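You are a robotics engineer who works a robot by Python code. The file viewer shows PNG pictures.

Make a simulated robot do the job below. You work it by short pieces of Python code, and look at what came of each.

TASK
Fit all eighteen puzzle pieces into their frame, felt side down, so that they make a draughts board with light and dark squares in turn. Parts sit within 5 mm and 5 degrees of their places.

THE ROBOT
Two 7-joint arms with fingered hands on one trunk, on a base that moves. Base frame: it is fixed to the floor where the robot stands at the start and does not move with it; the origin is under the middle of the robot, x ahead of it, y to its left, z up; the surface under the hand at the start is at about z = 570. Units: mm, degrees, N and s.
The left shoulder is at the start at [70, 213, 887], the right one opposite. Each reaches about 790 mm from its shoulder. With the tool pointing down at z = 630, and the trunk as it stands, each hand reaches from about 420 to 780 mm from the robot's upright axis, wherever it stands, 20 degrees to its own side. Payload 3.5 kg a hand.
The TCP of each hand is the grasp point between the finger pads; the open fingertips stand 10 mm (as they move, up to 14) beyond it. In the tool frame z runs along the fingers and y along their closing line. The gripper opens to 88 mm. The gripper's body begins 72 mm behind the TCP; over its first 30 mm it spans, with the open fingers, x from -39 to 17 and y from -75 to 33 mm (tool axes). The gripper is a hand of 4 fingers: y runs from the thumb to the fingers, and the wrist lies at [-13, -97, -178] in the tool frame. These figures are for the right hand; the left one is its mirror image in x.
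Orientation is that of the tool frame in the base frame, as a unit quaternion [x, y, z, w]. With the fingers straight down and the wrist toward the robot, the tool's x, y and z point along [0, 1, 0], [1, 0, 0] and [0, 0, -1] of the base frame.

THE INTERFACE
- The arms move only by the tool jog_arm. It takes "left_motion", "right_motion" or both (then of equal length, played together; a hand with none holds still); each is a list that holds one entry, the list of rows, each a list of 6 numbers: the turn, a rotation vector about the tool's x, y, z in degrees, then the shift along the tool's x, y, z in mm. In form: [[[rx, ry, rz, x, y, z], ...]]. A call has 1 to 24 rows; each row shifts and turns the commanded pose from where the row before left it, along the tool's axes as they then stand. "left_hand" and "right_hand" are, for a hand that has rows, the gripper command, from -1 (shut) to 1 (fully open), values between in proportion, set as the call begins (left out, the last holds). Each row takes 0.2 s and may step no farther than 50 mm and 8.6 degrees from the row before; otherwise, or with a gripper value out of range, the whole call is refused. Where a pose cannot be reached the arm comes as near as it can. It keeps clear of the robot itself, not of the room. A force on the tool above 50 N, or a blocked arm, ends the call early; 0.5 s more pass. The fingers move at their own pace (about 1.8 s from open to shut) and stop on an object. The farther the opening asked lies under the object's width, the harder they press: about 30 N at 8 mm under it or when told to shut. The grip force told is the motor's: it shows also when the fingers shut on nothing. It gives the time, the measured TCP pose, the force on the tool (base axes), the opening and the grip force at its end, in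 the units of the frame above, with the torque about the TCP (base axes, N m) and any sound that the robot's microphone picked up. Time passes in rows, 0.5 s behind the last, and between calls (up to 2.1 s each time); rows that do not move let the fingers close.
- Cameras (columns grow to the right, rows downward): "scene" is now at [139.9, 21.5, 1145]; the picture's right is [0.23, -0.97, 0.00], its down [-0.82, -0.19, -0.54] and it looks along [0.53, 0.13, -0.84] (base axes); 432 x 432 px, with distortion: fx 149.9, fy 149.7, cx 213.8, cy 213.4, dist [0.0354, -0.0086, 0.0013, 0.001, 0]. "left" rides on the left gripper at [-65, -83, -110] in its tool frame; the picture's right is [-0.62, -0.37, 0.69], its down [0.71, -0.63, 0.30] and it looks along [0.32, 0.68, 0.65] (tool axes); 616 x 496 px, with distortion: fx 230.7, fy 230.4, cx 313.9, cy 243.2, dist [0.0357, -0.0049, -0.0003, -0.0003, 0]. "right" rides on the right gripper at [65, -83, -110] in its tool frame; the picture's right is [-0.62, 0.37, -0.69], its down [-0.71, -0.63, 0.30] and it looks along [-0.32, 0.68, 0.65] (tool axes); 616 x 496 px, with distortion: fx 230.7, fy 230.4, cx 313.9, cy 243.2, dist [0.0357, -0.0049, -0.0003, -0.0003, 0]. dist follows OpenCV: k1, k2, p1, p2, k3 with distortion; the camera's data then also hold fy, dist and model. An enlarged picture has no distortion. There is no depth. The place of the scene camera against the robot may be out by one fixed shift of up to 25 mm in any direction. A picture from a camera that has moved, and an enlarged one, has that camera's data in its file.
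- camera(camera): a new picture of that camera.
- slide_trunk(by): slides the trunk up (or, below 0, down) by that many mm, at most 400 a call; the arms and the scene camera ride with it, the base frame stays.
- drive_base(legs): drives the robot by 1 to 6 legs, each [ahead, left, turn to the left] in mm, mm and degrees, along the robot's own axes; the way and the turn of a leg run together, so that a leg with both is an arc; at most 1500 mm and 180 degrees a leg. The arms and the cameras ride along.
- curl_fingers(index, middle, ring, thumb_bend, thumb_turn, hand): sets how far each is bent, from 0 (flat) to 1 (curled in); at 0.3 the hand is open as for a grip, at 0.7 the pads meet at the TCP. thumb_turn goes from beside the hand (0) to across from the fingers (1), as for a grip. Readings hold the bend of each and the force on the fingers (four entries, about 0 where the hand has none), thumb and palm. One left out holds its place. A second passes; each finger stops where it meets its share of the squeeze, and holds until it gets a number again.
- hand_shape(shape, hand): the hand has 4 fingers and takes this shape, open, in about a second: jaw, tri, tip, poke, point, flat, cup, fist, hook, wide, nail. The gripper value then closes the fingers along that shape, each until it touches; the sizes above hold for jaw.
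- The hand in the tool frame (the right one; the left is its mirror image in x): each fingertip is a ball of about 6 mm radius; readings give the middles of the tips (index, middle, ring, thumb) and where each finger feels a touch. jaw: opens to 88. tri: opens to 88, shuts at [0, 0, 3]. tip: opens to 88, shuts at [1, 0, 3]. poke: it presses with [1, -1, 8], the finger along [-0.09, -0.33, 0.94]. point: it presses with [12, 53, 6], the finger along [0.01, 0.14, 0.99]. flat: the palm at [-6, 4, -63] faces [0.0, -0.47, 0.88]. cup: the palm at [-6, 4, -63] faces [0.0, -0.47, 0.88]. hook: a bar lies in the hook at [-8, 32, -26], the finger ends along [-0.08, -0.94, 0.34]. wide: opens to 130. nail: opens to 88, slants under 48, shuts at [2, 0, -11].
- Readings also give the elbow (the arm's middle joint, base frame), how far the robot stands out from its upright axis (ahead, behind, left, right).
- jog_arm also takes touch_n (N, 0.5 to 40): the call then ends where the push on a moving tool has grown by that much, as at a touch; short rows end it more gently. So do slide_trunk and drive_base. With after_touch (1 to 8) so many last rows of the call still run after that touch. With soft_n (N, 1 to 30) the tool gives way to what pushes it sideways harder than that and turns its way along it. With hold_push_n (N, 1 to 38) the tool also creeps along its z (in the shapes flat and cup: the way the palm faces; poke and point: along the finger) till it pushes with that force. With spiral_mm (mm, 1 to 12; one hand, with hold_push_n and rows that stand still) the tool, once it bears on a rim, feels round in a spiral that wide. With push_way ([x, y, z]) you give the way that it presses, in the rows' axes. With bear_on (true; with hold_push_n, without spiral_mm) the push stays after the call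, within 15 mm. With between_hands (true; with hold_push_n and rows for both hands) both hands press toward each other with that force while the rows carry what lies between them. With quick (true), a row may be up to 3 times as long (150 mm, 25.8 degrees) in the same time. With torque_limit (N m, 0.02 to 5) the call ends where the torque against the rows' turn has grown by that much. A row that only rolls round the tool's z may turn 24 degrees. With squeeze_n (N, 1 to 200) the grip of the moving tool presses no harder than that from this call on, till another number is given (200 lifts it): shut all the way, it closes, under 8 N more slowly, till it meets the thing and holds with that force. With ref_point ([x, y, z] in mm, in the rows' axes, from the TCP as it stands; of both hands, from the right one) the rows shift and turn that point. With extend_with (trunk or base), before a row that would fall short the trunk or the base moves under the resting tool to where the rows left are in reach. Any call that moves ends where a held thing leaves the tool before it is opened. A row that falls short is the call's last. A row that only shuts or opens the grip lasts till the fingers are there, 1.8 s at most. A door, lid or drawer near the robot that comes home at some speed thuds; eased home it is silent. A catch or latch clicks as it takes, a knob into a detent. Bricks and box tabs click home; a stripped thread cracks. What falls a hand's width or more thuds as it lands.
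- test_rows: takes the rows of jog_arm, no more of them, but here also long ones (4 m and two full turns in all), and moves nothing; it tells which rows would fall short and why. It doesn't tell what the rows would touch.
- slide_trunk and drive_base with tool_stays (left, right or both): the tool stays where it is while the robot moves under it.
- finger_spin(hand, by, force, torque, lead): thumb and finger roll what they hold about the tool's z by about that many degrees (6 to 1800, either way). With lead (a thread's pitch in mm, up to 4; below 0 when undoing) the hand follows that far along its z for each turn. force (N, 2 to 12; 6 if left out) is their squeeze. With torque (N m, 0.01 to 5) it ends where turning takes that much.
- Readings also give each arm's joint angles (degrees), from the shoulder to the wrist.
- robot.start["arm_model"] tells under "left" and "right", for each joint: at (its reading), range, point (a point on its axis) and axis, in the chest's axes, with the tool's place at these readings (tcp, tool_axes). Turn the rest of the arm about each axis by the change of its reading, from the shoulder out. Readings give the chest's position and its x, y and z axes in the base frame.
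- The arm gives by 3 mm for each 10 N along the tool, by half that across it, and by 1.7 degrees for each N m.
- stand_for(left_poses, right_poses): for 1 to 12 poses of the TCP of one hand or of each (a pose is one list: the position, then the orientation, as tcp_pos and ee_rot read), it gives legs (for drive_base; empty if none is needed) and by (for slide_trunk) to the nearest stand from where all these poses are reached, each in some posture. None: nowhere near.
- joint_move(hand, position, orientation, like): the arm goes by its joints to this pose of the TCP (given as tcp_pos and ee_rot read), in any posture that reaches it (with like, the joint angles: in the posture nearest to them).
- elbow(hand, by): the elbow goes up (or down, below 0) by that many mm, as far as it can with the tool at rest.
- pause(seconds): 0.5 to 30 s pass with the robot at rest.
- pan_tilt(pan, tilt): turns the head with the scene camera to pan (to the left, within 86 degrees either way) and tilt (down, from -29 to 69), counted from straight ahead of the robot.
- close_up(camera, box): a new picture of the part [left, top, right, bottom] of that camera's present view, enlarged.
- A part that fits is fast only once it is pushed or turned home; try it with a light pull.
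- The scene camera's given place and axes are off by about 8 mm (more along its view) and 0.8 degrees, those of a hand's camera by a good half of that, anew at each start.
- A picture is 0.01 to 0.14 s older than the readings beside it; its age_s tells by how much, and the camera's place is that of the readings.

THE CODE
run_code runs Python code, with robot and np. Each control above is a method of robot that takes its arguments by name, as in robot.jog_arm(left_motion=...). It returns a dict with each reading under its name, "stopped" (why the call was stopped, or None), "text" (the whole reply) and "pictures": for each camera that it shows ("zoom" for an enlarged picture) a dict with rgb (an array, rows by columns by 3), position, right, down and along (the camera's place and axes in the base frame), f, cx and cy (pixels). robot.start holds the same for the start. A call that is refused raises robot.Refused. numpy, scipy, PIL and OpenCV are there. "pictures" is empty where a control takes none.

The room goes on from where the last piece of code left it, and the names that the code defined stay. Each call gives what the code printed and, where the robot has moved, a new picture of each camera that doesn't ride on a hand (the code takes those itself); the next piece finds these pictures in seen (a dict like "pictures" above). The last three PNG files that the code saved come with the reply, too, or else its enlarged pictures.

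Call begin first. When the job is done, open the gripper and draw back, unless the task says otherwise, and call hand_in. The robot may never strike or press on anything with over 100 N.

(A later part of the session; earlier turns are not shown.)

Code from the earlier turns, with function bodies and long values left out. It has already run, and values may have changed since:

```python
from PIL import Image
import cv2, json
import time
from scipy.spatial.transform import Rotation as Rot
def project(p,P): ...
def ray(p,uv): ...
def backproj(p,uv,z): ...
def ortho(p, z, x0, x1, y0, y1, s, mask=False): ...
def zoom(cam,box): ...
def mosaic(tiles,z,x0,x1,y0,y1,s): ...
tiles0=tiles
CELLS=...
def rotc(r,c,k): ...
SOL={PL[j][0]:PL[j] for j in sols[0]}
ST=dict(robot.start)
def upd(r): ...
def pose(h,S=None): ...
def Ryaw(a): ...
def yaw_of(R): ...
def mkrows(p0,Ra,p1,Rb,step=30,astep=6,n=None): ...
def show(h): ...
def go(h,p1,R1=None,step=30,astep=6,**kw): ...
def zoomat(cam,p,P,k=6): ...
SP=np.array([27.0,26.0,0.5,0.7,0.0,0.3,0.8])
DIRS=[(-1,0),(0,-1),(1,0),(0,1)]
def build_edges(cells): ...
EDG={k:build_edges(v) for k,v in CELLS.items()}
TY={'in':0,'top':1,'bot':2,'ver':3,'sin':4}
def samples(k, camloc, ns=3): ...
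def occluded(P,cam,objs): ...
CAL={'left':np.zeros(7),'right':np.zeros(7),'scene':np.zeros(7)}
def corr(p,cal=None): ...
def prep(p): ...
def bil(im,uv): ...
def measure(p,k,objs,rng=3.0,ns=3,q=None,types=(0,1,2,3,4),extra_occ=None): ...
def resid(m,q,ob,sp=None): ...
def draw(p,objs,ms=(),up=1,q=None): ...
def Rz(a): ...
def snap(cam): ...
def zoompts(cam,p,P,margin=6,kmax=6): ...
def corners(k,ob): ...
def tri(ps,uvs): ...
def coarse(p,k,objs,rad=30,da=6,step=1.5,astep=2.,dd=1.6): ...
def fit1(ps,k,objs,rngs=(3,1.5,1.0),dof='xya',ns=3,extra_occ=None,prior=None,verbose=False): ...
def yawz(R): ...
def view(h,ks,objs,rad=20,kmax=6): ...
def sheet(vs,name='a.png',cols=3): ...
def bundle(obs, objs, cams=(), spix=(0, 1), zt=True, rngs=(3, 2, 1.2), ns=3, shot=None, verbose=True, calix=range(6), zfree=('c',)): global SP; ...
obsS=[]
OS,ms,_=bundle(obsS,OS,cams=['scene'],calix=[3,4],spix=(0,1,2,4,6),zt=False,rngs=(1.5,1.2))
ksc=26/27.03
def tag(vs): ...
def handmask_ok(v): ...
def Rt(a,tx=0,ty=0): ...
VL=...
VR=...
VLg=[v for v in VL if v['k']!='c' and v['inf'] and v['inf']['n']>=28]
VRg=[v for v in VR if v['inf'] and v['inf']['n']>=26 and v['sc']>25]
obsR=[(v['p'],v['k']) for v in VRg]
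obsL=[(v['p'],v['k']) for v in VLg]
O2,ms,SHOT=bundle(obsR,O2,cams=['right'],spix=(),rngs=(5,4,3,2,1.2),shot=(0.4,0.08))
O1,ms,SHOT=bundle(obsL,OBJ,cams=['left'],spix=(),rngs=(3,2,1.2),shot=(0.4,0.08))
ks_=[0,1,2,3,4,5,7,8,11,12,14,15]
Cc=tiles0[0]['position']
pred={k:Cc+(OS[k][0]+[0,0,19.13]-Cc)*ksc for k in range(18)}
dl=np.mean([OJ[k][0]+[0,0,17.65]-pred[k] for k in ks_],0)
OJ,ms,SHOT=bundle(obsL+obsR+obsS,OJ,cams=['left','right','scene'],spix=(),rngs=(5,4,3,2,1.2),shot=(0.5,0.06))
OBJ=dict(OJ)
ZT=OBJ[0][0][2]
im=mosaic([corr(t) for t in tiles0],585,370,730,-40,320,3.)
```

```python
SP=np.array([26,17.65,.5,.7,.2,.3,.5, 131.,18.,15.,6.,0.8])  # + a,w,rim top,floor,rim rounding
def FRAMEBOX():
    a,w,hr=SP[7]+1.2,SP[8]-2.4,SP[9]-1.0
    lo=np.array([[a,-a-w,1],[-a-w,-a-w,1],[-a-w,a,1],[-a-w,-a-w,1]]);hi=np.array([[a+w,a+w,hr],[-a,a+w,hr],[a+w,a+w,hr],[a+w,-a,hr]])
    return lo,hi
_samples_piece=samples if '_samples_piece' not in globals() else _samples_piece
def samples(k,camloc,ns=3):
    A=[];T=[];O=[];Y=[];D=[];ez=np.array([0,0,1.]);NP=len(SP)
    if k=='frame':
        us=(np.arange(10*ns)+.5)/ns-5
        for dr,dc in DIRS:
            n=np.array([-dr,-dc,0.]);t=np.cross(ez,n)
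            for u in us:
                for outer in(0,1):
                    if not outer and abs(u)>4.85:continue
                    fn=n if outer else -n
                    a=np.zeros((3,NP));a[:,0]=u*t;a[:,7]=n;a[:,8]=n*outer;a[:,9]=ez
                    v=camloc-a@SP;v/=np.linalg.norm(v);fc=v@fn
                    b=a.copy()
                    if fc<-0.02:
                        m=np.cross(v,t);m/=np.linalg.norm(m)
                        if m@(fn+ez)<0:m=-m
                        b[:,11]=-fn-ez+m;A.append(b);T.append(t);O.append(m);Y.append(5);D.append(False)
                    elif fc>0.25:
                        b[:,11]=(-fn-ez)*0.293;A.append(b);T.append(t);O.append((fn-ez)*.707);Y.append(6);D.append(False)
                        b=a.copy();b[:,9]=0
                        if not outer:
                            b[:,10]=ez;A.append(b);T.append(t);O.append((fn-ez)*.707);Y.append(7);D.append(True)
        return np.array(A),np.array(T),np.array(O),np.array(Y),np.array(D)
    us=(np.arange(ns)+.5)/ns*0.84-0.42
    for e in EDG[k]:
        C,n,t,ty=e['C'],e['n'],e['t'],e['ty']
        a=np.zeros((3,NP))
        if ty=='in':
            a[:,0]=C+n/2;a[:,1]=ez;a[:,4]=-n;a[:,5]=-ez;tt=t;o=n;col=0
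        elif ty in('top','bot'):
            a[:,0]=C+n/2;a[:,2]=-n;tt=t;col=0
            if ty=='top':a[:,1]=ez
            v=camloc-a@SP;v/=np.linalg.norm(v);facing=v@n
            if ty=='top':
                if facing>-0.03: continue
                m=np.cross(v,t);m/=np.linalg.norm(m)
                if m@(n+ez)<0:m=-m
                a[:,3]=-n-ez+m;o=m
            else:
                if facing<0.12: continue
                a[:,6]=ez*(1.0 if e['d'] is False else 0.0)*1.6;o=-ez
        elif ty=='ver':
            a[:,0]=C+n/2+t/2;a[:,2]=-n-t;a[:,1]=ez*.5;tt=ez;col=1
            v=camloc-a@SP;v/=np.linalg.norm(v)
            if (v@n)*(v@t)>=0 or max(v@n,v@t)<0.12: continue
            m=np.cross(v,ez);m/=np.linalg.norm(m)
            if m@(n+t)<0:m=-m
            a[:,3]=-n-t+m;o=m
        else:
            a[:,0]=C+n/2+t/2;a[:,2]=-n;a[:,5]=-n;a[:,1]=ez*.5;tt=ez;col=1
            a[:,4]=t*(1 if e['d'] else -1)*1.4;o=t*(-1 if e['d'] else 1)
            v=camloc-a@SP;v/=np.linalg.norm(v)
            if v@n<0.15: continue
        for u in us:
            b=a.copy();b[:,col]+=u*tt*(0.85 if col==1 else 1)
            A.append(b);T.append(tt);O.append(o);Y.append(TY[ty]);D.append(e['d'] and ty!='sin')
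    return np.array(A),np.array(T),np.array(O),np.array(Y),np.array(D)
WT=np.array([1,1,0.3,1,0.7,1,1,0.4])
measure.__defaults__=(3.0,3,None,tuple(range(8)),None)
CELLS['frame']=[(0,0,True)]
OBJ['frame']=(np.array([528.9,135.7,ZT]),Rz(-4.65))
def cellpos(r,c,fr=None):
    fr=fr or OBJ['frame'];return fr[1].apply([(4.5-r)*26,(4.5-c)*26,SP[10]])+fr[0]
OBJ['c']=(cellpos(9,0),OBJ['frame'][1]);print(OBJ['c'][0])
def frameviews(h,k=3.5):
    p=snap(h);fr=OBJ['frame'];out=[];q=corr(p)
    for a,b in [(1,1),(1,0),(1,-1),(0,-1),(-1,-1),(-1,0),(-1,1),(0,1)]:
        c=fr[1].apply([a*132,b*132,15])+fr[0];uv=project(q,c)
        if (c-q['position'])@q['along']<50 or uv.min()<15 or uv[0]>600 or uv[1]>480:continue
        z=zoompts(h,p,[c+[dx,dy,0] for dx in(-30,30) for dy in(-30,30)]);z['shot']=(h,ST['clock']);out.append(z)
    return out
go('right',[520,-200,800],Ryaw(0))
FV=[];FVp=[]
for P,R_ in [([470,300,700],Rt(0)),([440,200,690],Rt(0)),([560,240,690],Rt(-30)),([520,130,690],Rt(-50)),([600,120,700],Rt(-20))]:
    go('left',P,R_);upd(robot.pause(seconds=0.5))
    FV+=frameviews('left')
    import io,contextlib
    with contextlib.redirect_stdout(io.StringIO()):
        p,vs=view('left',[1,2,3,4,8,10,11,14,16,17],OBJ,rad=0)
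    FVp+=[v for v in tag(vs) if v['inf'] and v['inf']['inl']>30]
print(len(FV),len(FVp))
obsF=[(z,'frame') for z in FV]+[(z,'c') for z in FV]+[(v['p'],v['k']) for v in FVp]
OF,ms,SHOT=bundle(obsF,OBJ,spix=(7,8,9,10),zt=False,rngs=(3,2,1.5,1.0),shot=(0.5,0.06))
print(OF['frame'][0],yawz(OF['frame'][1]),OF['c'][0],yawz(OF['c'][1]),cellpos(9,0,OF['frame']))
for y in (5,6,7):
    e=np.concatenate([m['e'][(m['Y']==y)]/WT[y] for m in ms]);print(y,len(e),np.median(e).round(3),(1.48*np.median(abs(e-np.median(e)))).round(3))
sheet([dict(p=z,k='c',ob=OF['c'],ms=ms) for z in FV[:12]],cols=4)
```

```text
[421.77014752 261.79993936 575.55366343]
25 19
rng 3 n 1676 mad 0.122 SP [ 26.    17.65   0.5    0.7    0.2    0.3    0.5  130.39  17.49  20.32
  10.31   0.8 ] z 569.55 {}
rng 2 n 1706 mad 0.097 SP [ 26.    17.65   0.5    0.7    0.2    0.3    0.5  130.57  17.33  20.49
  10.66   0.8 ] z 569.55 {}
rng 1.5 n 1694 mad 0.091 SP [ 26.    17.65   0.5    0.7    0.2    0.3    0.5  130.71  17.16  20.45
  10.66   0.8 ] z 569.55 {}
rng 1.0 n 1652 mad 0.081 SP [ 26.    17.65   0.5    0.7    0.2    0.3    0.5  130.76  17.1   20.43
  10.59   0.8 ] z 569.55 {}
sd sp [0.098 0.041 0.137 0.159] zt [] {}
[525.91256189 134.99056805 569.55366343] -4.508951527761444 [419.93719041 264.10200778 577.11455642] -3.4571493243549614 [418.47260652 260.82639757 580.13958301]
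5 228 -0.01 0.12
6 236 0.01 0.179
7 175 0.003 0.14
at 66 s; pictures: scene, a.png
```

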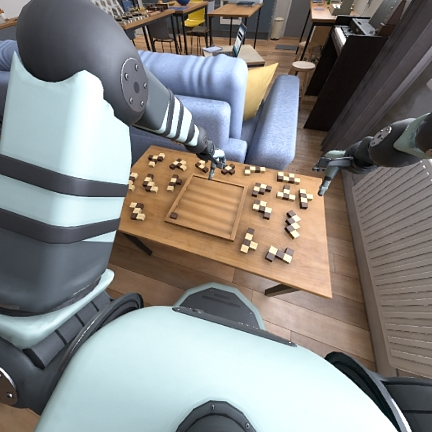

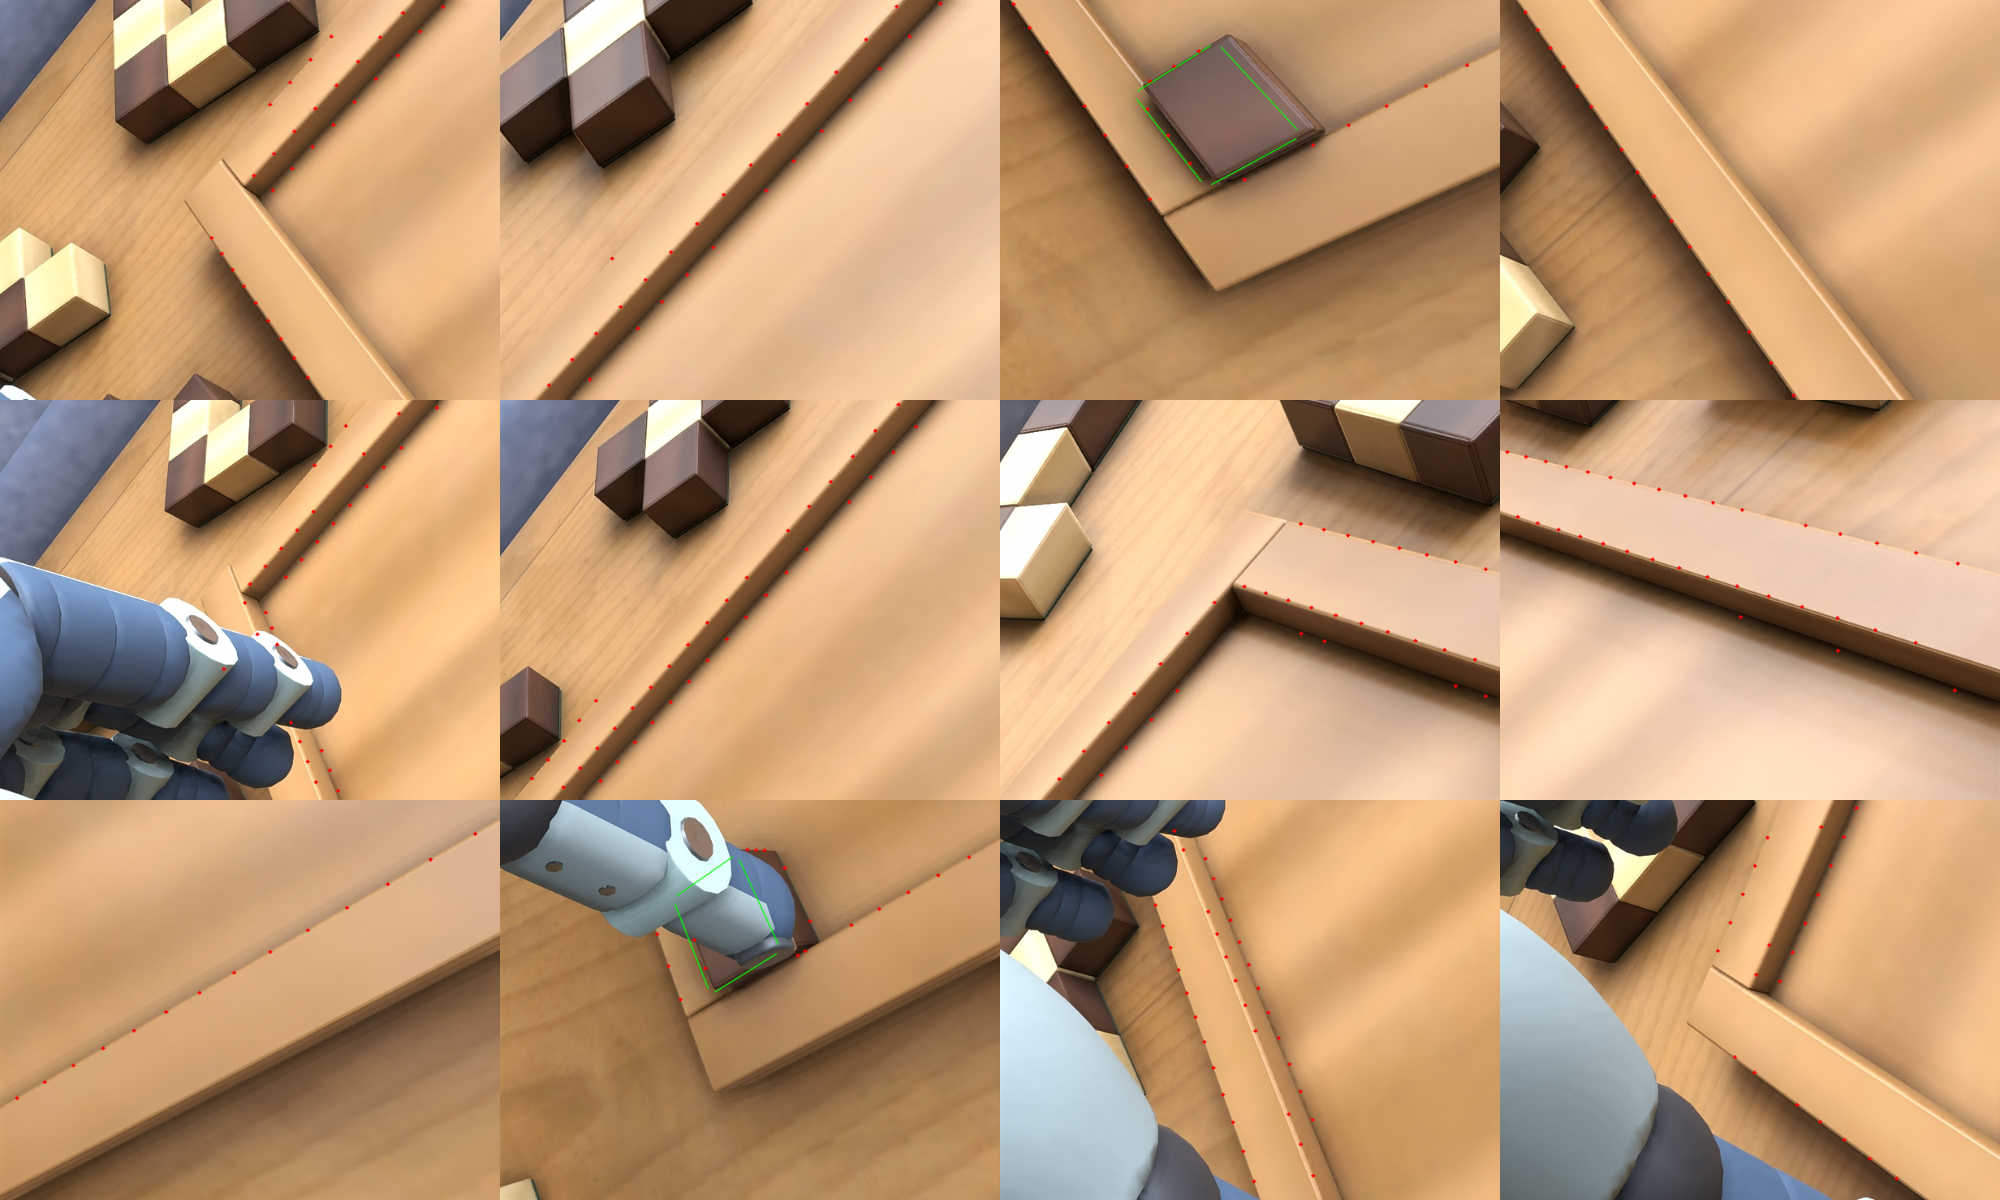

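```python
OF['c']=(cellpos(9,0,OF['frame']),OF['frame'][1])
OF,ms,SHOT=bundle(obsF+[(t,'frame') for t in tiles0]+[(t,'c') for t in tiles0]+obsS,OF,spix=(7,8,9,10),zt=False,rngs=(2,1.5,1.0,0.8),shot=(0.5,0.06))
print(OF['frame'][0],yawz(OF['frame'][1]),OF['c'][0],yawz(OF['c'][1]),cellpos(9,0,OF['frame']))
for s_,v in SHOT.items():print(s_,v.round(2))
for y in (5,6,7):
    e=np.concatenate([m['e'][(m['Y']==y)]/WT[y] for m in ms]);print(y,len(e),np.median(e).round(3),(1.48*np.median(abs(e-np.median(e)))).round(3))
sheet([dict(p=z,k='c',ob=OF['c'],ms=ms) for z in FV if any(m['p'] is z and m['k']=='c' for m in ms)][:6],cols=3)
def hold(h,n=3,g=None,**kw):
    a={h+'_motion':[[[0.]*6]*n]}
    if g is not None:a[h+'_hand']=float(g)
    return upd(robot.jog_arm(**a,**kw))
go('left',[560,200,760],Ryaw(-20))
for sh in ['jaw','tri','tip','nail']:
    upd(robot.hand_shape(shape=sh,hand='left'))
    for gap in [80,51,25,17]:
        hold('left',3,gap/44-1)
        print(sh,gap,ST['left_finger_gap'],ST['left_fingertips'],ST['left_bend'])
upd(robot.hand_shape(shape='jaw',hand='left'));
```

```text
rng 2 n 2844 mad 0.104 SP [ 26.    17.65   0.5    0.7    0.2    0.3    0.5  130.52  17.32  20.61
  11.05   0.8 ] z 569.55 {}
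rng 1.5 n 2964 mad 0.105 SP [ 26.    17.65   0.5    0.7    0.2    0.3    0.5  130.49  17.32  20.61
  11.04   0.8 ] z 569.55 {}
rng 1.0 n 2909 mad 0.094 SP [ 26.    17.65   0.5    0.7    0.2    0.3    0.5  130.51  17.32  20.59
  10.98   0.8 ] z 569.55 {}
rng 0.8 n 2849 mad 0.093 SP [ 26.    17.65   0.5    0.7    0.2    0.3    0.5  130.5   17.34  20.6
  11.01   0.8 ] z 569.55 {}
sd sp [0.056 0.034 0.09  0.118] zt [] {}
[525.85896774 134.96747438 569.55366343] -4.510131885430639 [418.83120655 261.52745372 581.13096204] -4.180805136835673 [418.42160475 260.80551726 580.55968751]
('left', 57.9) [-0.91  0.23  0.17  0.06 -0.05  0.05]
('left', 59.8) [-0.87  0.52  1.03  0.06  0.02 -0.06]
('left', 62.1) [ 0.28 -0.51  0.65 -0.08 -0.14  0.02]
('left', 63.8) [ 0.49  0.44  0.07 -0.    0.01  0.01]
('left', 66.2) [ 0.44 -0.83 -0.68  0.01 -0.04 -0.05]
('scene', 0) [ 0.34  0.14 -0.19 -0.01 -0.02  0.  ]
None [ 0.24  0.01 -0.14 -0.03 -0.03  0.03]
5 322 -0.009 0.12
6 345 0.013 0.228
7 188 -0.014 0.178
jaw 80 81.5 [[-5.1, 45.4, 3.1], [8.4, 45.7, 3.1], [23.2, 45.9, 0.3], [-0.2, -46.5, 1.9]] [0.33, 0.34, 0.34, 0.32, 0.97]
jaw 51 50.9 [[-5.0, 30.9, 2.5], [9.2, 31.0, 3.1], [23.2, 32.2, 0.0], [0.2, -31.4, 3.2]] [0.47, 0.47, 0.46, 0.47, 1.0]
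jaw 25 26.9 [[-5.2, 17.0, 3.4], [9.2, 17.7, 2.4], [22.9, 18.6, 0.4], [0.8, -18.8, 1.8]] [0.59, 0.59, 0.58, 0.57, 1.0]
jaw 17 16.1 [[-5.4, 15.0, 3.1], [9.1, 14.1, 3.4], [22.6, 15.2, 0.6], [1.2, -13.9, 2.4]] [0.63, 0.62, 0.62, 0.63, 1.0]
tri 80 80.0 [[-6.7, 46.2, 3.8], [7.8, 46.5, 3.6], [21.3, -5.9, -45.7], [0.2, -45.9, 2.3]] [0.33, 0.34, 0.95, 0.34, 0.98]
tri 51 51.5 [[-6.7, 31.8, 4.3], [7.2, 30.5, 2.4], [21.3, -5.9, -45.7], [-0.7, -32.3, 3.2]] [0.47, 0.47, 0.95, 0.47, 1.0]
tri 25 23.9 [[-7.0, 18.0, 2.7], [7.8, 18.2, 2.8], [20.1, -5.6, -46.9], [0.5, -18.6, 1.7]] [0.59, 0.59, 0.95, 0.59, 1.0]
tri 17 15.1 [[-7.2, 14.5, 3.3], [8.3, 15.1, 2.7], [20.8, -6.1, -46.1], [0.1, -14.2, 3.8]] [0.62, 0.62, 0.95, 0.63, 1.0]
tip 80 79.6 [[-0.4, 46.3, 2.9], [8.4, -3.6, -39.4], [20.8, -6.1, -46.1], [1.0, -47.6, 2.2]] [0.33, 0.93, 0.95, 0.34, 0.98]
tip 51 49.3 [[0.7, 30.7, 3.1], [7.5, -3.1, -40.9], [20.8, -6.1, -46.1], [0.0, -31.4, 2.9]] [0.47, 0.93, 0.95, 0.48, 1.0]
tip 25 25.4 [[-0.3, 18.8, 3.6], [7.5, -3.1, -40.9], [20.7, -6.4, -46.5], [0.1, -18.7, 2.3]] [0.58, 0.93, 0.95, 0.6, 1.0]
tip 17 16.5 [[0.3, 14.3, 2.9], [7.7, -4.2, -38.6], [20.4, -5.3, -45.5], [0.4, -15.0, 2.2]] [0.62, 0.93, 0.95, 0.62, 1.0]
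nail 80 77.4 [[0.1, 45.9, 3.1], [7.7, -4.2, -38.6], [20.4, -5.3, -45.5], [0.0, -47.1, 1.9]] [0.34, 0.93, 0.95, 0.32, 0.98]
nail 51 50.6 [[-1.1, 29.9, -7.6], [6.9, -3.4, -40.4], [21.1, -5.6, -46.6], [0.3, -31.2, -9.0]] [0.54, 0.93, 0.95, 0.38, 1.0]
nail 25 25.9 [[-1.9, 19.3, -11.0], [7.7, -2.5, -38.4], [21.1, -5.6, -46.6], [-0.5, -19.3, -11.5]] [0.7, 0.93, 0.95, 0.5, 1.0]
nail 17 16.5 [[-2.5, 14.7, -10.3], [7.7, -2.5, -38.4], [21.4, -5.7, -46.2], [-2.1, -15.0, -12.2]] [0.72, 0.93, 0.95, 0.5, 1.0]
at 94 s; pictures: scene, a.png
```

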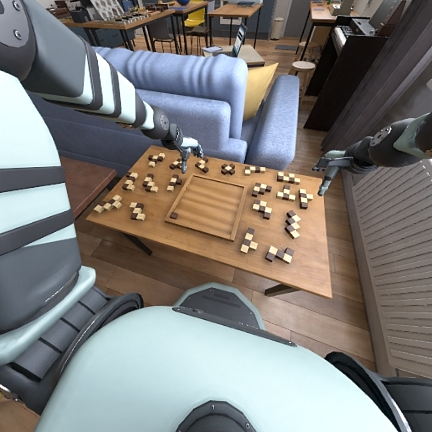

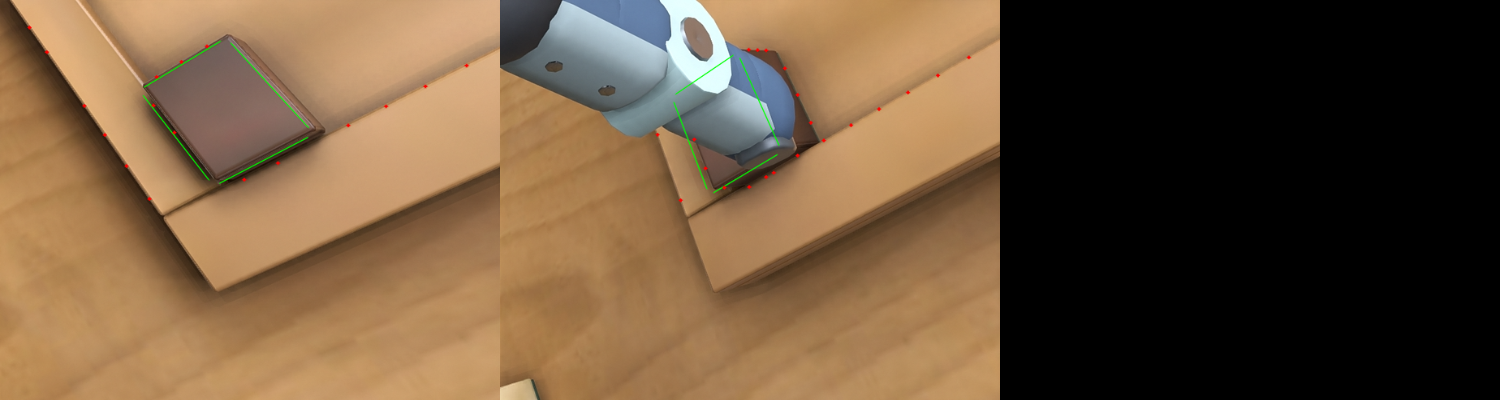

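```python
OBJ=dict(OF);OBJ['c']=(cellpos(9,0),OBJ['frame'][1])
AM=robot.start['arm_model']
def rodr(a,t):
    K=np.array([[0,-a[2],a[1]],[a[2],0,-a[0]],[-a[1],a[0],0]])
    return np.eye(3)+np.sin(t)[...,None,None]*K+(1-np.cos(t))[...,None,None]*(K@K)
def fk(h,Q):
    m=AM[h];Q=np.atleast_2d(Q);n=len(Q);R=np.tile(np.eye(3),(n,1,1));t=np.zeros((n,3));ax=[];pt=[]
    for i in range(7):
        a=np.array(m['axis'][i]);a=a/np.linalg.norm(a);p=np.array(m['point'][i])
        ax.append(R@a);pt.append(R@p+t)
        Ri=rodr(a,np.radians(Q[:,i]-m['at'][i]))
        t=t+np.einsum('nij,nj->ni',R,p-Ri@p);R=R@Ri
    return R@np.array(m['tcp'])+t,R@np.array(m['tool_axes']).T,np.stack(ax,1),np.stack(pt,1)
def ik(h,P,Rm,Q0,it=60,margin=4):
    rg=np.array(AM[h]['range']);lo,hi=rg[:,0]+margin,rg[:,1]-margin;Q=np.clip(np.array(Q0,float),lo,hi)
    for i in range(it):
        p,R,ax,pt=fk(h,Q)
        e=np.concatenate([P-p,200*Rot.from_matrix(Rm@R.transpose(0,2,1)).as_rotvec()],1)
        J=np.concatenate([np.cross(ax,p[:,None]-pt),200*ax],2).transpose(0,2,1)
        gdir=np.einsum('nij,ni->nj',J,e)
        free=~(((Q<=lo+1e-6)&(gdir<0))|((Q>=hi-1e-6)&(gdir>0)));J=J*free[:,None]
        dq=np.einsum('nij,ni->nj',J,np.linalg.solve(J@J.transpose(0,2,1)+100*np.eye(6),e[...,None])[...,0])
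        dq=np.degrees(dq);dq/=np.maximum(1,abs(dq).max(1,keepdims=True)/15)
        Q=np.clip(Q+dq,lo,hi)
    return Q,np.linalg.norm(e,axis=1)
for h in('left','right'):
    p_,R_,_,pt=fk(h,ST[h+'_joint angles']);print(p_+ST['chest position'],ST[h+'_tcp_pos'],yaw_of(Rot.from_matrix(R_[0])))
yaws=np.arange(-180,181,10)
def yawrange(h,P,chest=(3,0,886)):
    q0=[130,10,-35,95,-35,-5,-10] if h=='left' else [130,10,35,95,35,-5,10]
    seeds=[q0]
    for s_ in(-1,1):
        q=list(q0);q[6]=s_*100;seeds.append(q)
        q=list(q0);q[6]=s_*90;q[1]=60;q[0]=110;q[4]=0;seeds.append(q)
    Rm=np.array([Ryaw(a).as_matrix() for a in yaws for s_ in seeds]);Q0=np.array(seeds*len(yaws))
    Q,e=ik(h,np.array(P)-chest,Rm,Q0)
    ok=(e.reshape(len(yaws),-1)<1).any(1)
    return ''.join('#' if o else '.' for o in ok)
print(' '*22+''.join('|' if a%90==0 else ' ' for a in yaws))
for dz in(0,-120):
  for x in(350,420,500,580,660):
    for y in(-50,100,250,400):
        print('%5d %5d %5d     '%(dz,x,y),yawrange('left',[x,y,598],(3,0,886+dz)))
```

```text
[[556.85359618 200.30321151 762.74802645]] [560.4, 200.5, 758.2] -20.10582694556073
[[ 520.08178415 -203.75024624  800.98132996]] [521.1, -201.8, 797.8] -0.06580046153129702
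                      |        |        |        |        |
    0   350   -50      ###################................##
    0   350   100      ##############......#################
    0   350   250      ###############..........############
    0   350   400      #####################################
    0   420   -50      .###################.................
    0   420   100      #####################################
    0   420   250      #####################################
    0   420   400      #####################################
    0   500   -50      ..###################................
    0   500   100      ###########################....######
    0   500   250      #####################################
    0   500   400      #####################################
    0   580   -50      .......##############.#..............
    0   580   100      ......###################............
    0   580   250      ......###########################....
    0   580   400      ..........######################.....
    0   660   -50      ............#########................
    0   660   100      ...........############..............
    0   660   250      ............################.........
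    0   660   400      ...............############..........
 -120   350   -50      #####################..............##
 -120   350   100      ############..........###############
 -120   350   250      ##############............###########
 -120   350   400      ####################.....############
 -120   420   -50      ######################............###
 -120   420   100      #####################################
 -120   420   250      ###################.#################
 -120   420   400      #####################################
 -120   500   -50      .#####################...............
 -120   500   100      ###########################....######
 -120   500   250      #####################################
 -120   500   400      #####################################
 -120   580   -50      .......##############................
 -120   580   100      .....####################............
 -120   580   250      .....#############################...
 -120   580   400      ..........#######################....
 -120   660   -50      ...........##########................
 -120   660   100      ..........#############..............
 -120   660   250      ...........#################.........
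 -120   660   400      ..............##############.........
at 94 s; pictures: none, as the robot has not moved
```

```python
def boxes(k):  # centres of the cells in the piece's own frame
    return np.array([[-r*26.,-c*26.] for r,c,_ in CELLS[k]])
def bdist(pts,cs,h=12.5):
    d=np.maximum(abs(np.asarray(pts)[:,None]-cs[None])-h,0);return np.linalg.norm(d,axis=2).min()
def grasps(k):
    cs=boxes(k);com=cs.mean(0);out=[]
    for ang in(0,90,180,270):   # direction thumb->fingers in the piece frame
        u=np.array([np.cos(np.radians(ang)),np.sin(np.radians(ang))]).round();v=np.array([-u[1],u[0]])
        U=(cs@u/26).round().astype(int);V=(cs@v/26).round().astype(int);occ=set(zip(U,V))
        def margin(lv,sg,t):
            j=int(np.floor(t/26+.5))
            if (lv,j) not in occ or (lv+sg,j) in occ:return -9
            m=99
            for d in(-1,1):
                jj=j
                while (lv,jj+d) in occ and (lv+sg,jj+d) not in occ:jj+=d
                dist=abs(jj*26+d*13-t)
                m=min(m,(dist+.5-6.5) if (lv+sg,jj+d) in occ else dist-.5-2.0)
            return m
        for t in np.arange(V.min()*26-13,V.max()*26+13.1,1.):
            for a in set(U):
                for b in set(U):
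                    if b<a or b-a>2:continue
                    m=min(margin(a,-1,t),margin(b,1,t-7.3),margin(b,1,t+7.3))
                    if m<1.0:continue
                    c=u*(a+b)*13+v*t;w=(b-a)*26+25
                    tips=np.array([c-u*(w/2+6),c+u*(w/2+6)+7.3*v,c+u*(w/2+6)-7.3*v]);op=tips+np.array([-u,u,u])*4
                    off=(com-c)@v;offy=(com-c)@u
                    cost=(off/30)**2+(offy/45)**2+0.5*max(0,3-m)**2/2+0.02*max(0,6-m)+(0.35 if w>60 else 0)
                    out.append(dict(k=k,ang=ang,c=c,w=w,m=m,off=off,offy=offy,tips=np.concatenate([tips,op]),cost=cost))
    return out
GR={k:grasps(k) for k in range(18)}
def target_local(k):  # pose of the piece in the frame's axes
    _,q,dr,dc,_c=SOL[k];return np.array([(4.5-dr)*26,(4.5-dc)*26]),90*q
def rot2(a):a=np.radians(a);return np.array([[np.cos(a),-np.sin(a)],[np.sin(a),np.cos(a)]])
BC={k:np.array([[(4.5-r)*26,(4.5-c)*26] for r,c in SOL[k][4]]) for k in range(18)};BC['c']=np.array([[-117,117.]])
for k in range(18):
    t,a=target_local(k);assert np.allclose(np.sort((boxes(k)@rot2(a).T+t).round(3),0),np.sort(BC[k],0))
    for g in GR[k]:
        T=g['tips']@rot2(a).T+t
        g['rim']=abs(T).max()>130.5-7.5;g['fix']=bdist(T,BC['c'])<7.5
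        g['blk']=sum(1<<j for j in range(18) if j!=k and bdist(T,BC[j])<7.5)
OPT={}
for k in range(18):
    d={}
    for g in GR[k]:
        key=(g['blk'],g['rim'],g['fix'])
        if key not in d or g['cost']<d[key]['cost']:d[key]=g
    OPT[k]=list(d.values())
    print(k,len(GR[k]),len(d),min(g['cost'] for g in GR[k]).round(2))
S=np.arange(1<<18);COST=np.zeros((18,1<<18),np.float32)
for k in range(18):
    c=np.full(1<<18,99.)
    for g in OPT[k]:
        c=np.minimum(c,g['cost']+np.where(((S&g['blk'])!=0)|g['fix'],1.5,0.5 if g['rim'] else 0))
    COST[k]=c
pc=np.array([bin(i).count('1') for i in range(1<<18)])
def plan(COST,start=0):
    V=np.full(1<<18,1e9);V[-1]=0;NX=np.zeros(1<<18,int)
    for n in range(17,-1,-1):
        s_=S[pc==n]
        vals=np.stack([np.where(s_>>k&1,1e9,COST[k][s_]+V[s_|1<<k]) for k in range(18)])
        V[s_]=vals.min(0);NX[s_]=vals.argmin(0)
    s_=start;order=[]
    while s_!=(1<<18)-1:k=int(NX[s_]);order.append(k);s_|=1<<k
    return order,V
def kind(g,s_):return 'drop' if (g['blk']&s_) or g['fix'] else 'rim' if g['rim'] else 'full'
KC={'drop':1.5,'rim':.5,'full':0}
order,V=plan(COST);print(order,V[0]);s_=0
for k in order:
    g=min(GR[k],key=lambda g:g['cost']+KC[kind(g,s_)]);t,a=target_local(k)
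    print(k,kind(g,s_),'w',g['w'],'m',round(g['m'],1),'off',round(g['off']),round(g['offy']),'ang',(g['ang']+a)%360,'rc',(4.5-(rot2(a)@g['c']+t)/26).round(1),round(g['cost'],2));s_|=1<<k
```

```text
0 110 17 0.5
1 88 12 0.11
2 158 7 0.22
3 28 11 0.41
4 141 6 0.01
5 86 16 0.1
6 116 9 0.0
7 110 11 0.01
8 98 6 0.07
9 60 13 0.28
10 88 12 0.08
11 88 12 0.07
12 108 10 0.28
13 98 4 0.07
14 108 9 0.05
15 60 13 0.33
16 98 6 0.07
17 88 14 0.08
[3, 8, 11, 10, 5, 13, 9, 15, 6, 7, 16, 12, 1, 17, 4, 2, 14, 0] 12.390314988791943
3 full w 77 m 3.2 off 0 0 ang 0 rc [4. 8.] 0.41
8 rim w 51 m 5.5 off 5 8 ang 270 rc [6.8 8.5] 0.07
11 full w 51 m 6.0 off -8 -4 ang 90 rc [1.  5.5] 0.07
10 full w 25 m 3.0 off -4 0 ang 180 rc [1.  3.2] 0.08
5 full w 25 m 5.0 off 7 -9 ang 90 rc [3.1 3. ] 0.11
13 rim w 51 m 5.5 off 5 8 ang 270 rc [1.8 8.5] 0.07
9 drop w 51 m 3.2 off -13 -9 ang 270 rc [1.  7.5] 0.28
15 full w 51 m 3.2 off -13 -13 ang 0 rc [7.5 7. ] 0.33
6 full w 25 m 5.7 off 7 0 ang 270 rc [4.8 5. ] 0.06
7 drop w 51 m 6.5 off 0 -4 ang 90 rc [4.8 6.5] 0.01
16 rim w 25 m 3.0 off 12 -5 ang 180 rc [9.  5.2] 0.22
12 full w 25 m 3.0 off 22 -16 ang 90 rc [7.2 3. ] 0.72
1 rim w 51 m 5.0 off 7 -9 ang 180 rc [8.5 1.1] 0.11
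17 full w 25 m 3.0 off -4 0 ang 0 rc [4.  0.8] 0.08
4 rim w 25 m 12.0 off 0 -5 ang 90 rc [1.8 0. ] 0.01
2 drop w 25 m 6.0 off 9 -16 ang 0 rc [0. 2.] 0.22
14 rim w 51 m 6.2 off -3 -9 ang 90 rc [6.1 0.5] 0.05
0 drop w 77 m 3.2 off 9 -4 ang 0 rc [6. 4.] 0.5
at 94 s; pictures: none, as the robot has not moved
```

```python
def tilesfor(cam,objs,ks,k=3.0,maxn=9,center=None):
    p=snap(cam);q=corr(p);h,w=p['rgb'].shape[:2];pts=[]
    for kk in ks:
        pp,RR=objs[kk]
        if kk=='frame':
            P=RR.apply([[a*sg,b,20] if ax else [b,a*sg,20] for a in(131,147) for sg in(-1,1) for ax in(0,1) for b in np.arange(-130,131,20)])+pp
        else:P=corners(kk,objs[kk])
        dep=(P-q['position'])@q['along'];P=P[dep>40]
        if center is not None:P=P[np.linalg.norm(P[:,:2]-center[0][:2],axis=1)<center[1]]
        if len(P):pts.append(project(q,P))
    pts=np.concatenate(pts);pts=pts[(pts[:,0]>2)&(pts[:,0]<w-2)&(pts[:,1]>2)&(pts[:,1]<h-2)]
    if cam!='scene':
        c=p['rgb'][pts[:,1].astype(int),pts[:,0].astype(int)].astype(int);pts=pts[c[:,2]<c[:,0]+6]
    bw,bh=int(w/k),int(h/k);out=[]
    X,Y=np.meshgrid(np.linspace(0,w-bw,30).astype(int),np.linspace(0,h-bh,26).astype(int));X=X.ravel();Y=Y.ravel()
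    while len(pts)>2 and len(out)<maxn:
        m=np.minimum(np.minimum(pts[None,:,0]-X[:,None],X[:,None]+bw-pts[None,:,0]),np.minimum(pts[None,:,1]-Y[:,None],Y[:,None]+bh-pts[None,:,1]))
        i=((m>1).sum(1)+0.01*np.clip(m,0,15).mean(1)).argmax()
        if (m[i]>1).sum()<3:break
        z=zoom(cam,[X[i],Y[i],X[i]+bw,Y[i]+bh]);z['cam']=cam;out.append(z);pts=pts[m[i]<=1]
    return p,out
def shifted(p,dC,dR):
    q=corr(p);q['position']=q['position']+dC
    for a in('right','down','along'):q[a]=dR.apply(q[a])
    return q
def cen_of(k,ob):
    return ob[1].apply([*boxes(k).mean(0),9.])+ob[0]
def estimate(tl,objs,pri,sh=(0.6,0.06),rngs=(2.5,1.5,0.9),dC=None,dR=None,ns=3):
    # pri: {k: None (fixed) or six sigmas (mm, deg)}
    objs0=dict(objs);objs=dict(objs);free=[k for k in pri if pri[k] is not None]
    I={k:6+6*i for i,k in enumerate(free)};n=6+6*len(free)
    dC=np.zeros(3) if dC is None else np.array(dC,float);dR=Rot.identity() if dR is None else dR
    pw=np.concatenate([1/np.array([sh[0]]*3+[np.radians(sh[1])]*3)**2 if len(sh)==2 else 1/(np.array(sh)*[1,1,1,.01745,.01745,.01745])**2]+[1/(np.array(pri[k])*[1,1,1,.01745,.01745,.01745])**2 for k in free])
    for rng in rngs:
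        ms=[]
        for p in tl:
            q=shifted(p,dC,dR);q0=corr(p);h,w=p['rgb'].shape[:2]
            for k in pri:
                if k!='frame':
                    P=corners(k,objs[k])
                    if ((P-q['position'])@q['along']).max()<40:continue
                    uv=project(q,P)
                    if (uv.max(0)<0).any() or (uv.min(0)>[w,h]).any():continue
                m=measure(p,k,objs,rng,ns,q=q)
                if m is None:continue
                if k=='c' or (k!='frame' and objs[k][0][2]<ZT+15 and objs[k][0][2]>ZT+5):
                    keep=m['Y']!=2
                    if not keep.any():continue
                    m={a:(b[keep] if isinstance(b,np.ndarray) else b) for a,b in m.items()}
                t=np.stack([-m['n'][:,1],m['n'][:,0]],1)
                mm=np.cross(ray(q0,m['f']),ray(q0,m['f']+t));mm/=np.linalg.norm(mm,axis=1,keepdims=True)
                mm*=np.sign((mm*(ray(q0,m['f']+m['n'])-ray(q0,m['f']))).sum(1))[:,None]
                m['m']=mm;m['L']=m['A']@SP;m['C']=q0['position']
                m['sig']=np.sqrt(0.12**2+(0.35/m['sc'])**2)/WT[m['Y']]*(1.4 if k=='frame' else 1)
                ms.append(m)
        for it in range(8):
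            Hs=np.diag(pw);pv=np.concatenate([dC,dR.as_rotvec()]+[np.concatenate([cen_of(k,objs[k])-cen_of(k,objs0[k]),(objs[k][1]*objs0[k][1].inv()).as_rotvec()]) for k in free]);g=pw*pv
            for m in ms:
                k=m['k'];P=objs[k][1].apply(m['L'])+objs[k][0];mm=dR.apply(m['m']);d=P-m['C']-dC
                e=(mm*d).sum(1);m['e']=e
                J=np.concatenate([-mm,-np.cross(d,mm)],1);ix=list(range(6))
                if k in I:
                    J=np.concatenate([J,mm,np.cross(P-cen_of(k,objs[k]),mm)],1);ix+=list(range(I[k],I[k]+6))
                fs=np.maximum(1.5*m['sig'],rng/(3+it));w=1/(1+(e/fs)**2)**(1.5 if rng<1.1 else 1)/m['sig']**2
                Hs[np.ix_(ix,ix)]+=J.T@(J*w[:,None]);g[ix]+=J.T@(w*e)
            dx=-np.linalg.solve(Hs,g);dC=dC+dx[:3];dR=Rot.from_rotvec(dx[3:6])*dR
            for k in free:
                v=dx[I[k]:I[k]+6];c=cen_of(k,objs[k]);r=Rot.from_rotvec(v[3:])
                objs[k]=(c+v[:3]+r.apply(objs[k][0]-c),r*objs[k][1])
            if abs(dx).max()<2e-3:break
    Cv=np.linalg.inv(Hs);sd=np.sqrt(np.diag(Cv))*np.tile([1,1,1,57.3,57.3,57.3],n//6)
    inl={k:sum(int((abs(m['e'])<2.5*m['sig']).sum()) for m in ms if m['k']==k) for k in pri}
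    tot={k:sum(len(m['e']) for m in ms if m['k']==k) for k in pri}
    return dict(objs=objs,dC=dC,dR=dR,ms=ms,inl=inl,tot=tot,sd={k:sd[I[k]:I[k]+6] for k in free},sdc=sd[:6],tl=tl)
def esheet(E,name='a.png',cols=3,sz=(616,500),ks=None):
    ims=[cv2.resize(draw(p,{k:E['objs'][k] for k in (ks or E['inl'])},E['ms'],q=shifted(p,E['dC'],E['dR'])),sz) for p in E['tl']]
    cols=min(cols,len(ims))
    while len(ims)%cols:ims.append(ims[0]*0)
    Image.fromarray(np.concatenate([np.concatenate(ims[i:i+cols],1) for i in range(0,len(ims),cols)],0)).save(name)
def truetool(h,E):
    p,R=pose(h);C=corr(E['tl'][0])['position']
    return C+E['dC']+E['dR'].apply(p-C),E['dR']*R
np.set_printoptions(suppress=True,precision=3,linewidth=160)
def loc(h,ks):
    p,tl=tilesfor(h,OBJ,ks,maxn=4)
    E=estimate(tl,OBJ,{k:None for k in ks},sh=(1,0.08),rngs=(2.5,1.2))
    tp,tR=truetool(h,E);print(ST['clock'],'read',pose(h)[0],'true',tp.round(2),'yaw %.2f'%yaw_of(tR),tR.as_matrix()[:,2].round(4),'sd',E['sdc'][:3].round(2));return E
upd(robot.hand_shape(shape='tri',hand='left'));hold('left',3,40/44-1)
go('left',[590,330,640],Ryaw(0))
ks=['frame',8,1,2,7,3]
t0=time.time();E=loc('left',ks);print(time.time()-t0)
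upd(robot.pause(seconds=1));E=loc('left',ks)
upd(robot.pause(seconds=1));E=loc('left',ks)
def step(h,row,n=0,**kw):return upd(robot.jog_arm(**{h+'_motion':[[[float(x) for x in row]]+[[0.]*6]*n]},**kw))
for row in([0,0,0,0.3,0,0],[0,0,0,0.3,0,0],[0,0,0,0,-0.5,0],[0,0,0.3,0,0,0],[0,0,0,-0.6,0,0],[0,0,0,0,0,15],[0,0,0,0,0,0],[0,0,0,0,0,-15]):
    step('left',row,2);print(row,end=' ');E=loc('left',ks)
esheet(E,cols=2)
```

```text
99.0 read [590.2 326.8 641.8] true [590.56 325.91 642.13] yaw -0.28 [-0.004 -0.004 -1.   ] sd [0.06 0.08 0.08]
4.185806035995483
100.0 read [590.3 326.7 641.9] true [590.71 325.83 642.19] yaw -0.26 [-0.001 -0.004 -1.   ] sd [0.06 0.07 0.08]
101.0 read [590.3 326.7 641.9] true [590.7  325.91 642.17] yaw -0.27 [-0.004 -0.004 -1.   ] sd [0.07 0.08 0.08]
[0, 0, 0, 0.3, 0, 0] 101.7 read [590.3 326.7 641.9] true [590.7  325.88 642.17] yaw -0.26 [-0.004 -0.004 -1.   ] sd [0.07 0.07 0.08]
[0, 0, 0, 0.3, 0, 0] 102.4 read [590.  329.1 641.2] true [590.65 328.37 641.07] yaw -0.14 [-0.002 -0.005 -1.   ] sd [0.06 0.08 0.08]
[0, 0, 0, 0, -0.5, 0] 103.1 read [588.8 328.8 641.5] true [587.73 328.48 641.4 ] yaw -0.21 [-0.    -0.006 -1.   ] sd [0.06 0.07 0.07]
[0, 0, 0.3, 0, 0, 0] 103.8 read [588.9 328.8 641.5] true [587.81 328.5  641.44] yaw -0.22 [-0.003 -0.006 -1.   ] sd [0.06 0.08 0.08]
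[0, 0, 0, -0.6, 0, 0] 104.5 read [589.6 330.4 639.3] true [589.46 330.18 638.39] yaw -0.19 [ 0.    -0.005 -1.   ] sd [0.06 0.07 0.08]
[0, 0, 0, 0, 0, 15] 105.4 read [590.1 329.1 625.8] true [589.71 328.06 625.08] yaw -0.22 [ 0.001 -0.006 -1.   ] sd [0.06 0.08 0.07]
[0, 0, 0, 0, 0, 0] 106.1 read [590.1 329.2 625.6] true [589.75 328.04 624.84] yaw -0.19 [-0.003 -0.006 -1.   ] sd [0.06 0.08 0.08]
[0, 0, 0, 0, 0, -15] 106.9 read [589.6 329.4 639.9] true [589.84 328.26 640.47] yaw -0.13 [-0.003 -0.004 -1.   ] sd [0.06 0.08 0.07]
at 107 s; pictures: scene, a.png
```

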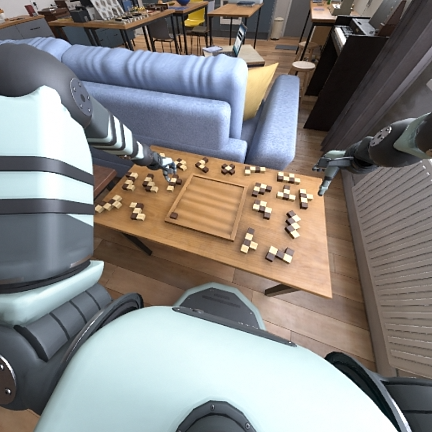

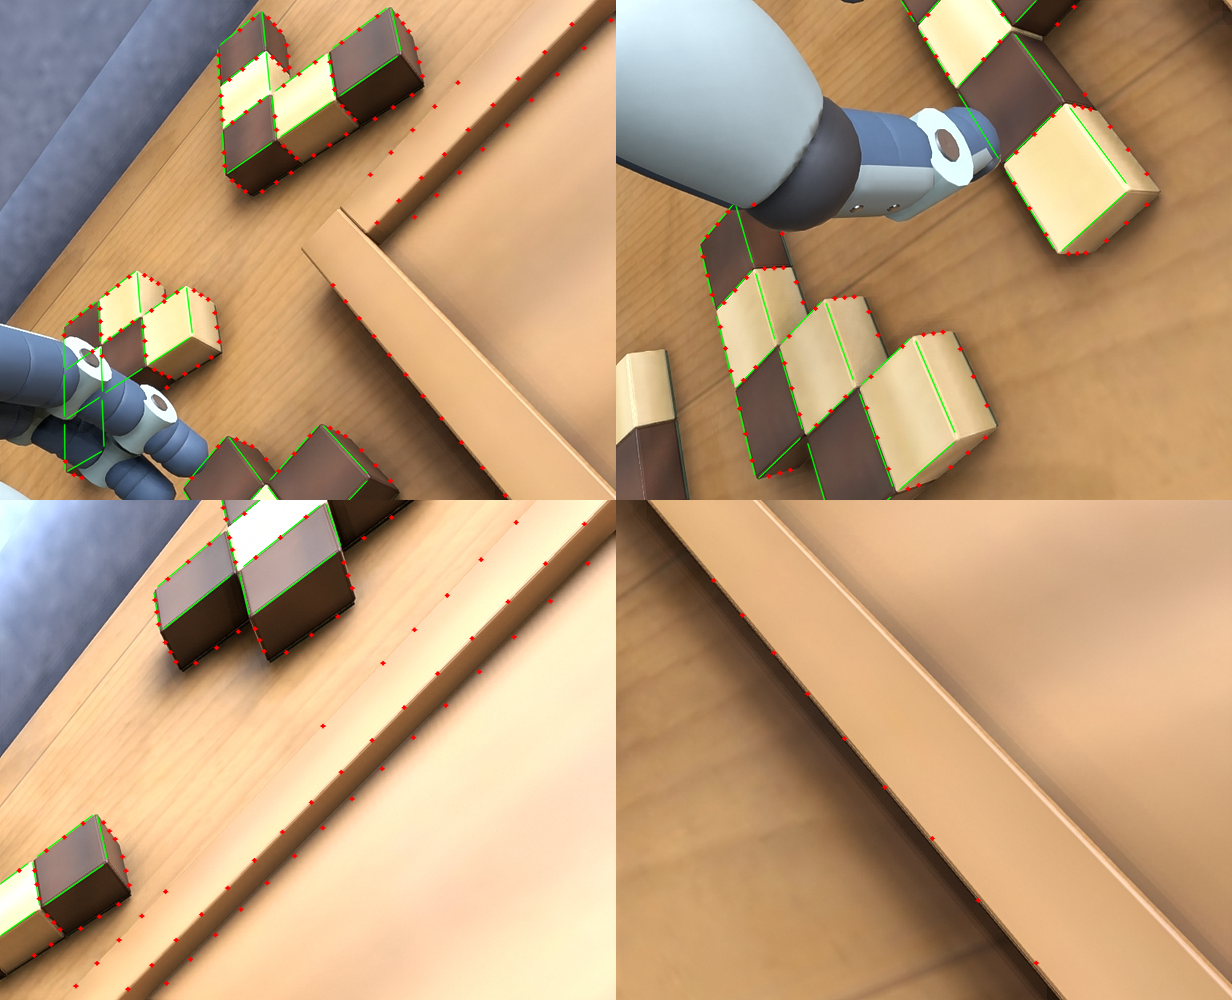

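```python
def loc(h,ks,lab=''):
    p,tl=tilesfor(h,OBJ,ks,maxn=3,k=2.5)
    E=estimate(tl,OBJ,{k:None for k in ks},sh=(1,0.08),rngs=(2.5,1.2))
    tp,tR=truetool(h,E);print(lab,ST['clock'],'read',pose(h)[0],'true',tp.round(2),'yaw %.2f'%yaw_of(tR),(tR.as_matrix()[:2,2]*57.3).round(2),ST[h+'_joint angles'],ST['chest position']);return E
for i in range(3):
    step('left',[0,0,0,0,0,10],1);loc('left',ks,'down')
    step('left',[0,0,0,0,0,-10],1);loc('left',ks,'up  ')
for i in range(2):
    upd(robot.slide_trunk(by=-10));loc('left',ks,'trunk down')
    upd(robot.slide_trunk(by=10));loc('left',ks,'trunk up  ')
for i in range(5):
    step('left',[0,0,0,1,0,0],1);loc('left',ks,'x+1')
for i in range(5):
    step('left',[0,0,0,-1,0,0],1);loc('left',ks,'x-1')
```

```text
down 107.4 read [588.8 329.8 629.2] true [587.54 329.79 629.83] yaw -0.26 [-0.16 -0.25] [127.1, 11.7, -16.0, 93.0, -16.4, 2.8, -12.6] [2.9, -0.6, 886.2]
up   108.0 read [588.9 328.6 641. ] true [587.91 328.31 641.81] yaw -0.20 [-0.04 -0.25] [128.7, 11.4, -16.3, 93.6, -16.4, 1.9, -12.5] [2.3, -0.9, 886.2]
down 108.5 read [589.  328.8 630.5] true [588.87 329.54 630.41] yaw -0.15 [-0.2  -0.23] [127.0, 11.7, -15.9, 92.9, -16.4, 2.8, -12.6] [2.9, -0.6, 886.2]
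up   109.1 read [588.5 329.2 640.2] true [588.92 327.62 639.68] yaw -0.13 [-0.02 -0.32] [128.6, 11.6, -16.3, 93.5, -16.4, 1.8, -12.6] [2.4, -0.8, 886.2]
down 109.7 read [589.7 327.8 629.7] true [590.54 328.57 629.28] yaw -0.16 [-0.15 -0.32] [127.0, 11.7, -15.9, 92.9, -16.3, 2.9, -12.6] [2.8, -0.7, 886.2]
up   110.3 read [589.  328.3 641.3] true [587.62 327.6  640.69] yaw -0.18 [-0.01 -0.33] [128.7, 11.5, -16.3, 93.5, -16.3, 1.8, -12.5] [2.4, -0.9, 886.2]
trunk down 111.2 read [587.7 328.5 630.1] true [586.67 327.21 630.51] yaw -0.16 [-0.1  -0.26] [128.3, 10.9, -16.9, 93.5, -17.1, 2.1, -12.0] [2.3, 0.8, 877.9]
trunk up   112.1 read [588.9 327.9 639.7] true [588.57 326.93 639.4 ] yaw -0.15 [-0.21 -0.37] [128.4, 11.0, -16.8, 93.5, -16.9, 2.1, -12.1] [2.8, -0.2, 886.0]
trunk down 113.0 read [588.8 327.4 630.7] true [589.42 326.18 629.94] yaw -0.25 [ 0.02 -0.36] [128.4, 10.9, -16.9, 93.5, -17.1, 2.0, -12.0] [1.5, 0.7, 876.8]
trunk up   113.8 read [589.2 329.5 640.5] true [588.91 328.15 639.99] yaw -0.19 [-0.23 -0.32] [128.8, 10.9, -16.9, 93.7, -17.0, 1.8, -12.0] [2.5, 0.0, 884.5]
x+1 114.2 read [588.1 328.9 640.9] true [587.72 327.48 640.93] yaw -0.31 [-0.04 -0.36] [128.9, 11.0, -17.0, 93.7, -17.1, 1.8, -12.2] [2.4, 0.1, 884.5]
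x+1 114.8 read [589.  331.2 640.8] true [589.88 330.66 639.78] yaw -0.21 [-0.13 -0.31] [128.8, 11.2, -17.1, 93.4, -17.1, 1.5, -12.2] [2.4, 0.1, 884.5]
x+1 115.3 read [589.9 332.9 641.4] true [589.17 332.26 640.67] yaw -0.20 [-0.02 -0.24] [128.8, 11.3, -17.2, 93.1, -17.2, 1.3, -12.3] [2.4, 0.1, 884.5]
x+1 115.8 read [589.8 332.9 641.2] true [589.13 332.29 640.45] yaw -0.20 [-0.17 -0.23] [128.8, 11.3, -17.2, 93.1, -17.2, 1.3, -12.3] [2.4, 0.0, 884.5]
x+1 116.7 read [588.6 334.5 639.4] true [588.72 335.44 638.28] yaw -0.12 [-0.   -0.24] [128.6, 11.6, -17.3, 92.8, -17.4, 1.2, -12.5] [2.5, 0.1, 884.5]
x-1 117.2 read [587.9 332.9 640.7] true [588.31 332.77 640.35] yaw -0.20 [-0.22 -0.28] [128.7, 11.4, -17.2, 93.0, -17.3, 1.3, -12.4] [2.4, 0.0, 884.5]
x-1 117.7 read [588.6 332.  641.3] true [588.08 331.99 641.19] yaw -0.25 [-0.25 -0.33] [128.7, 11.3, -17.1, 93.3, -17.2, 1.5, -12.3] [2.4, 0.0, 884.5]
x-1 118.2 read [588.6 331.9 641.7] true [588.12 331.88 641.67] yaw -0.25 [-0.25 -0.32] [128.8, 11.3, -17.1, 93.4, -17.2, 1.5, -12.3] [2.4, 0.0, 884.5]
x-1 118.7 read [588.5 331.6 640.7] true [588.86 330.48 640.68] yaw -0.19 [-0.13 -0.27] [128.8, 11.1, -17.0, 93.5, -17.1, 1.6, -12.2] [2.4, 0.0, 884.5]
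x-1 119.3 read [589.9 329.2 641. ] true [591.46 329.16 641.46] yaw -0.22 [ 0.01 -0.38] [128.9, 11.0, -16.9, 93.6, -17.0, 1.7, -12.1] [2.4, 0.0, 884.5]
at 119 s; pictures: scene, 510_zoom.png, 511_zoom.png, 512_zoom.png
```

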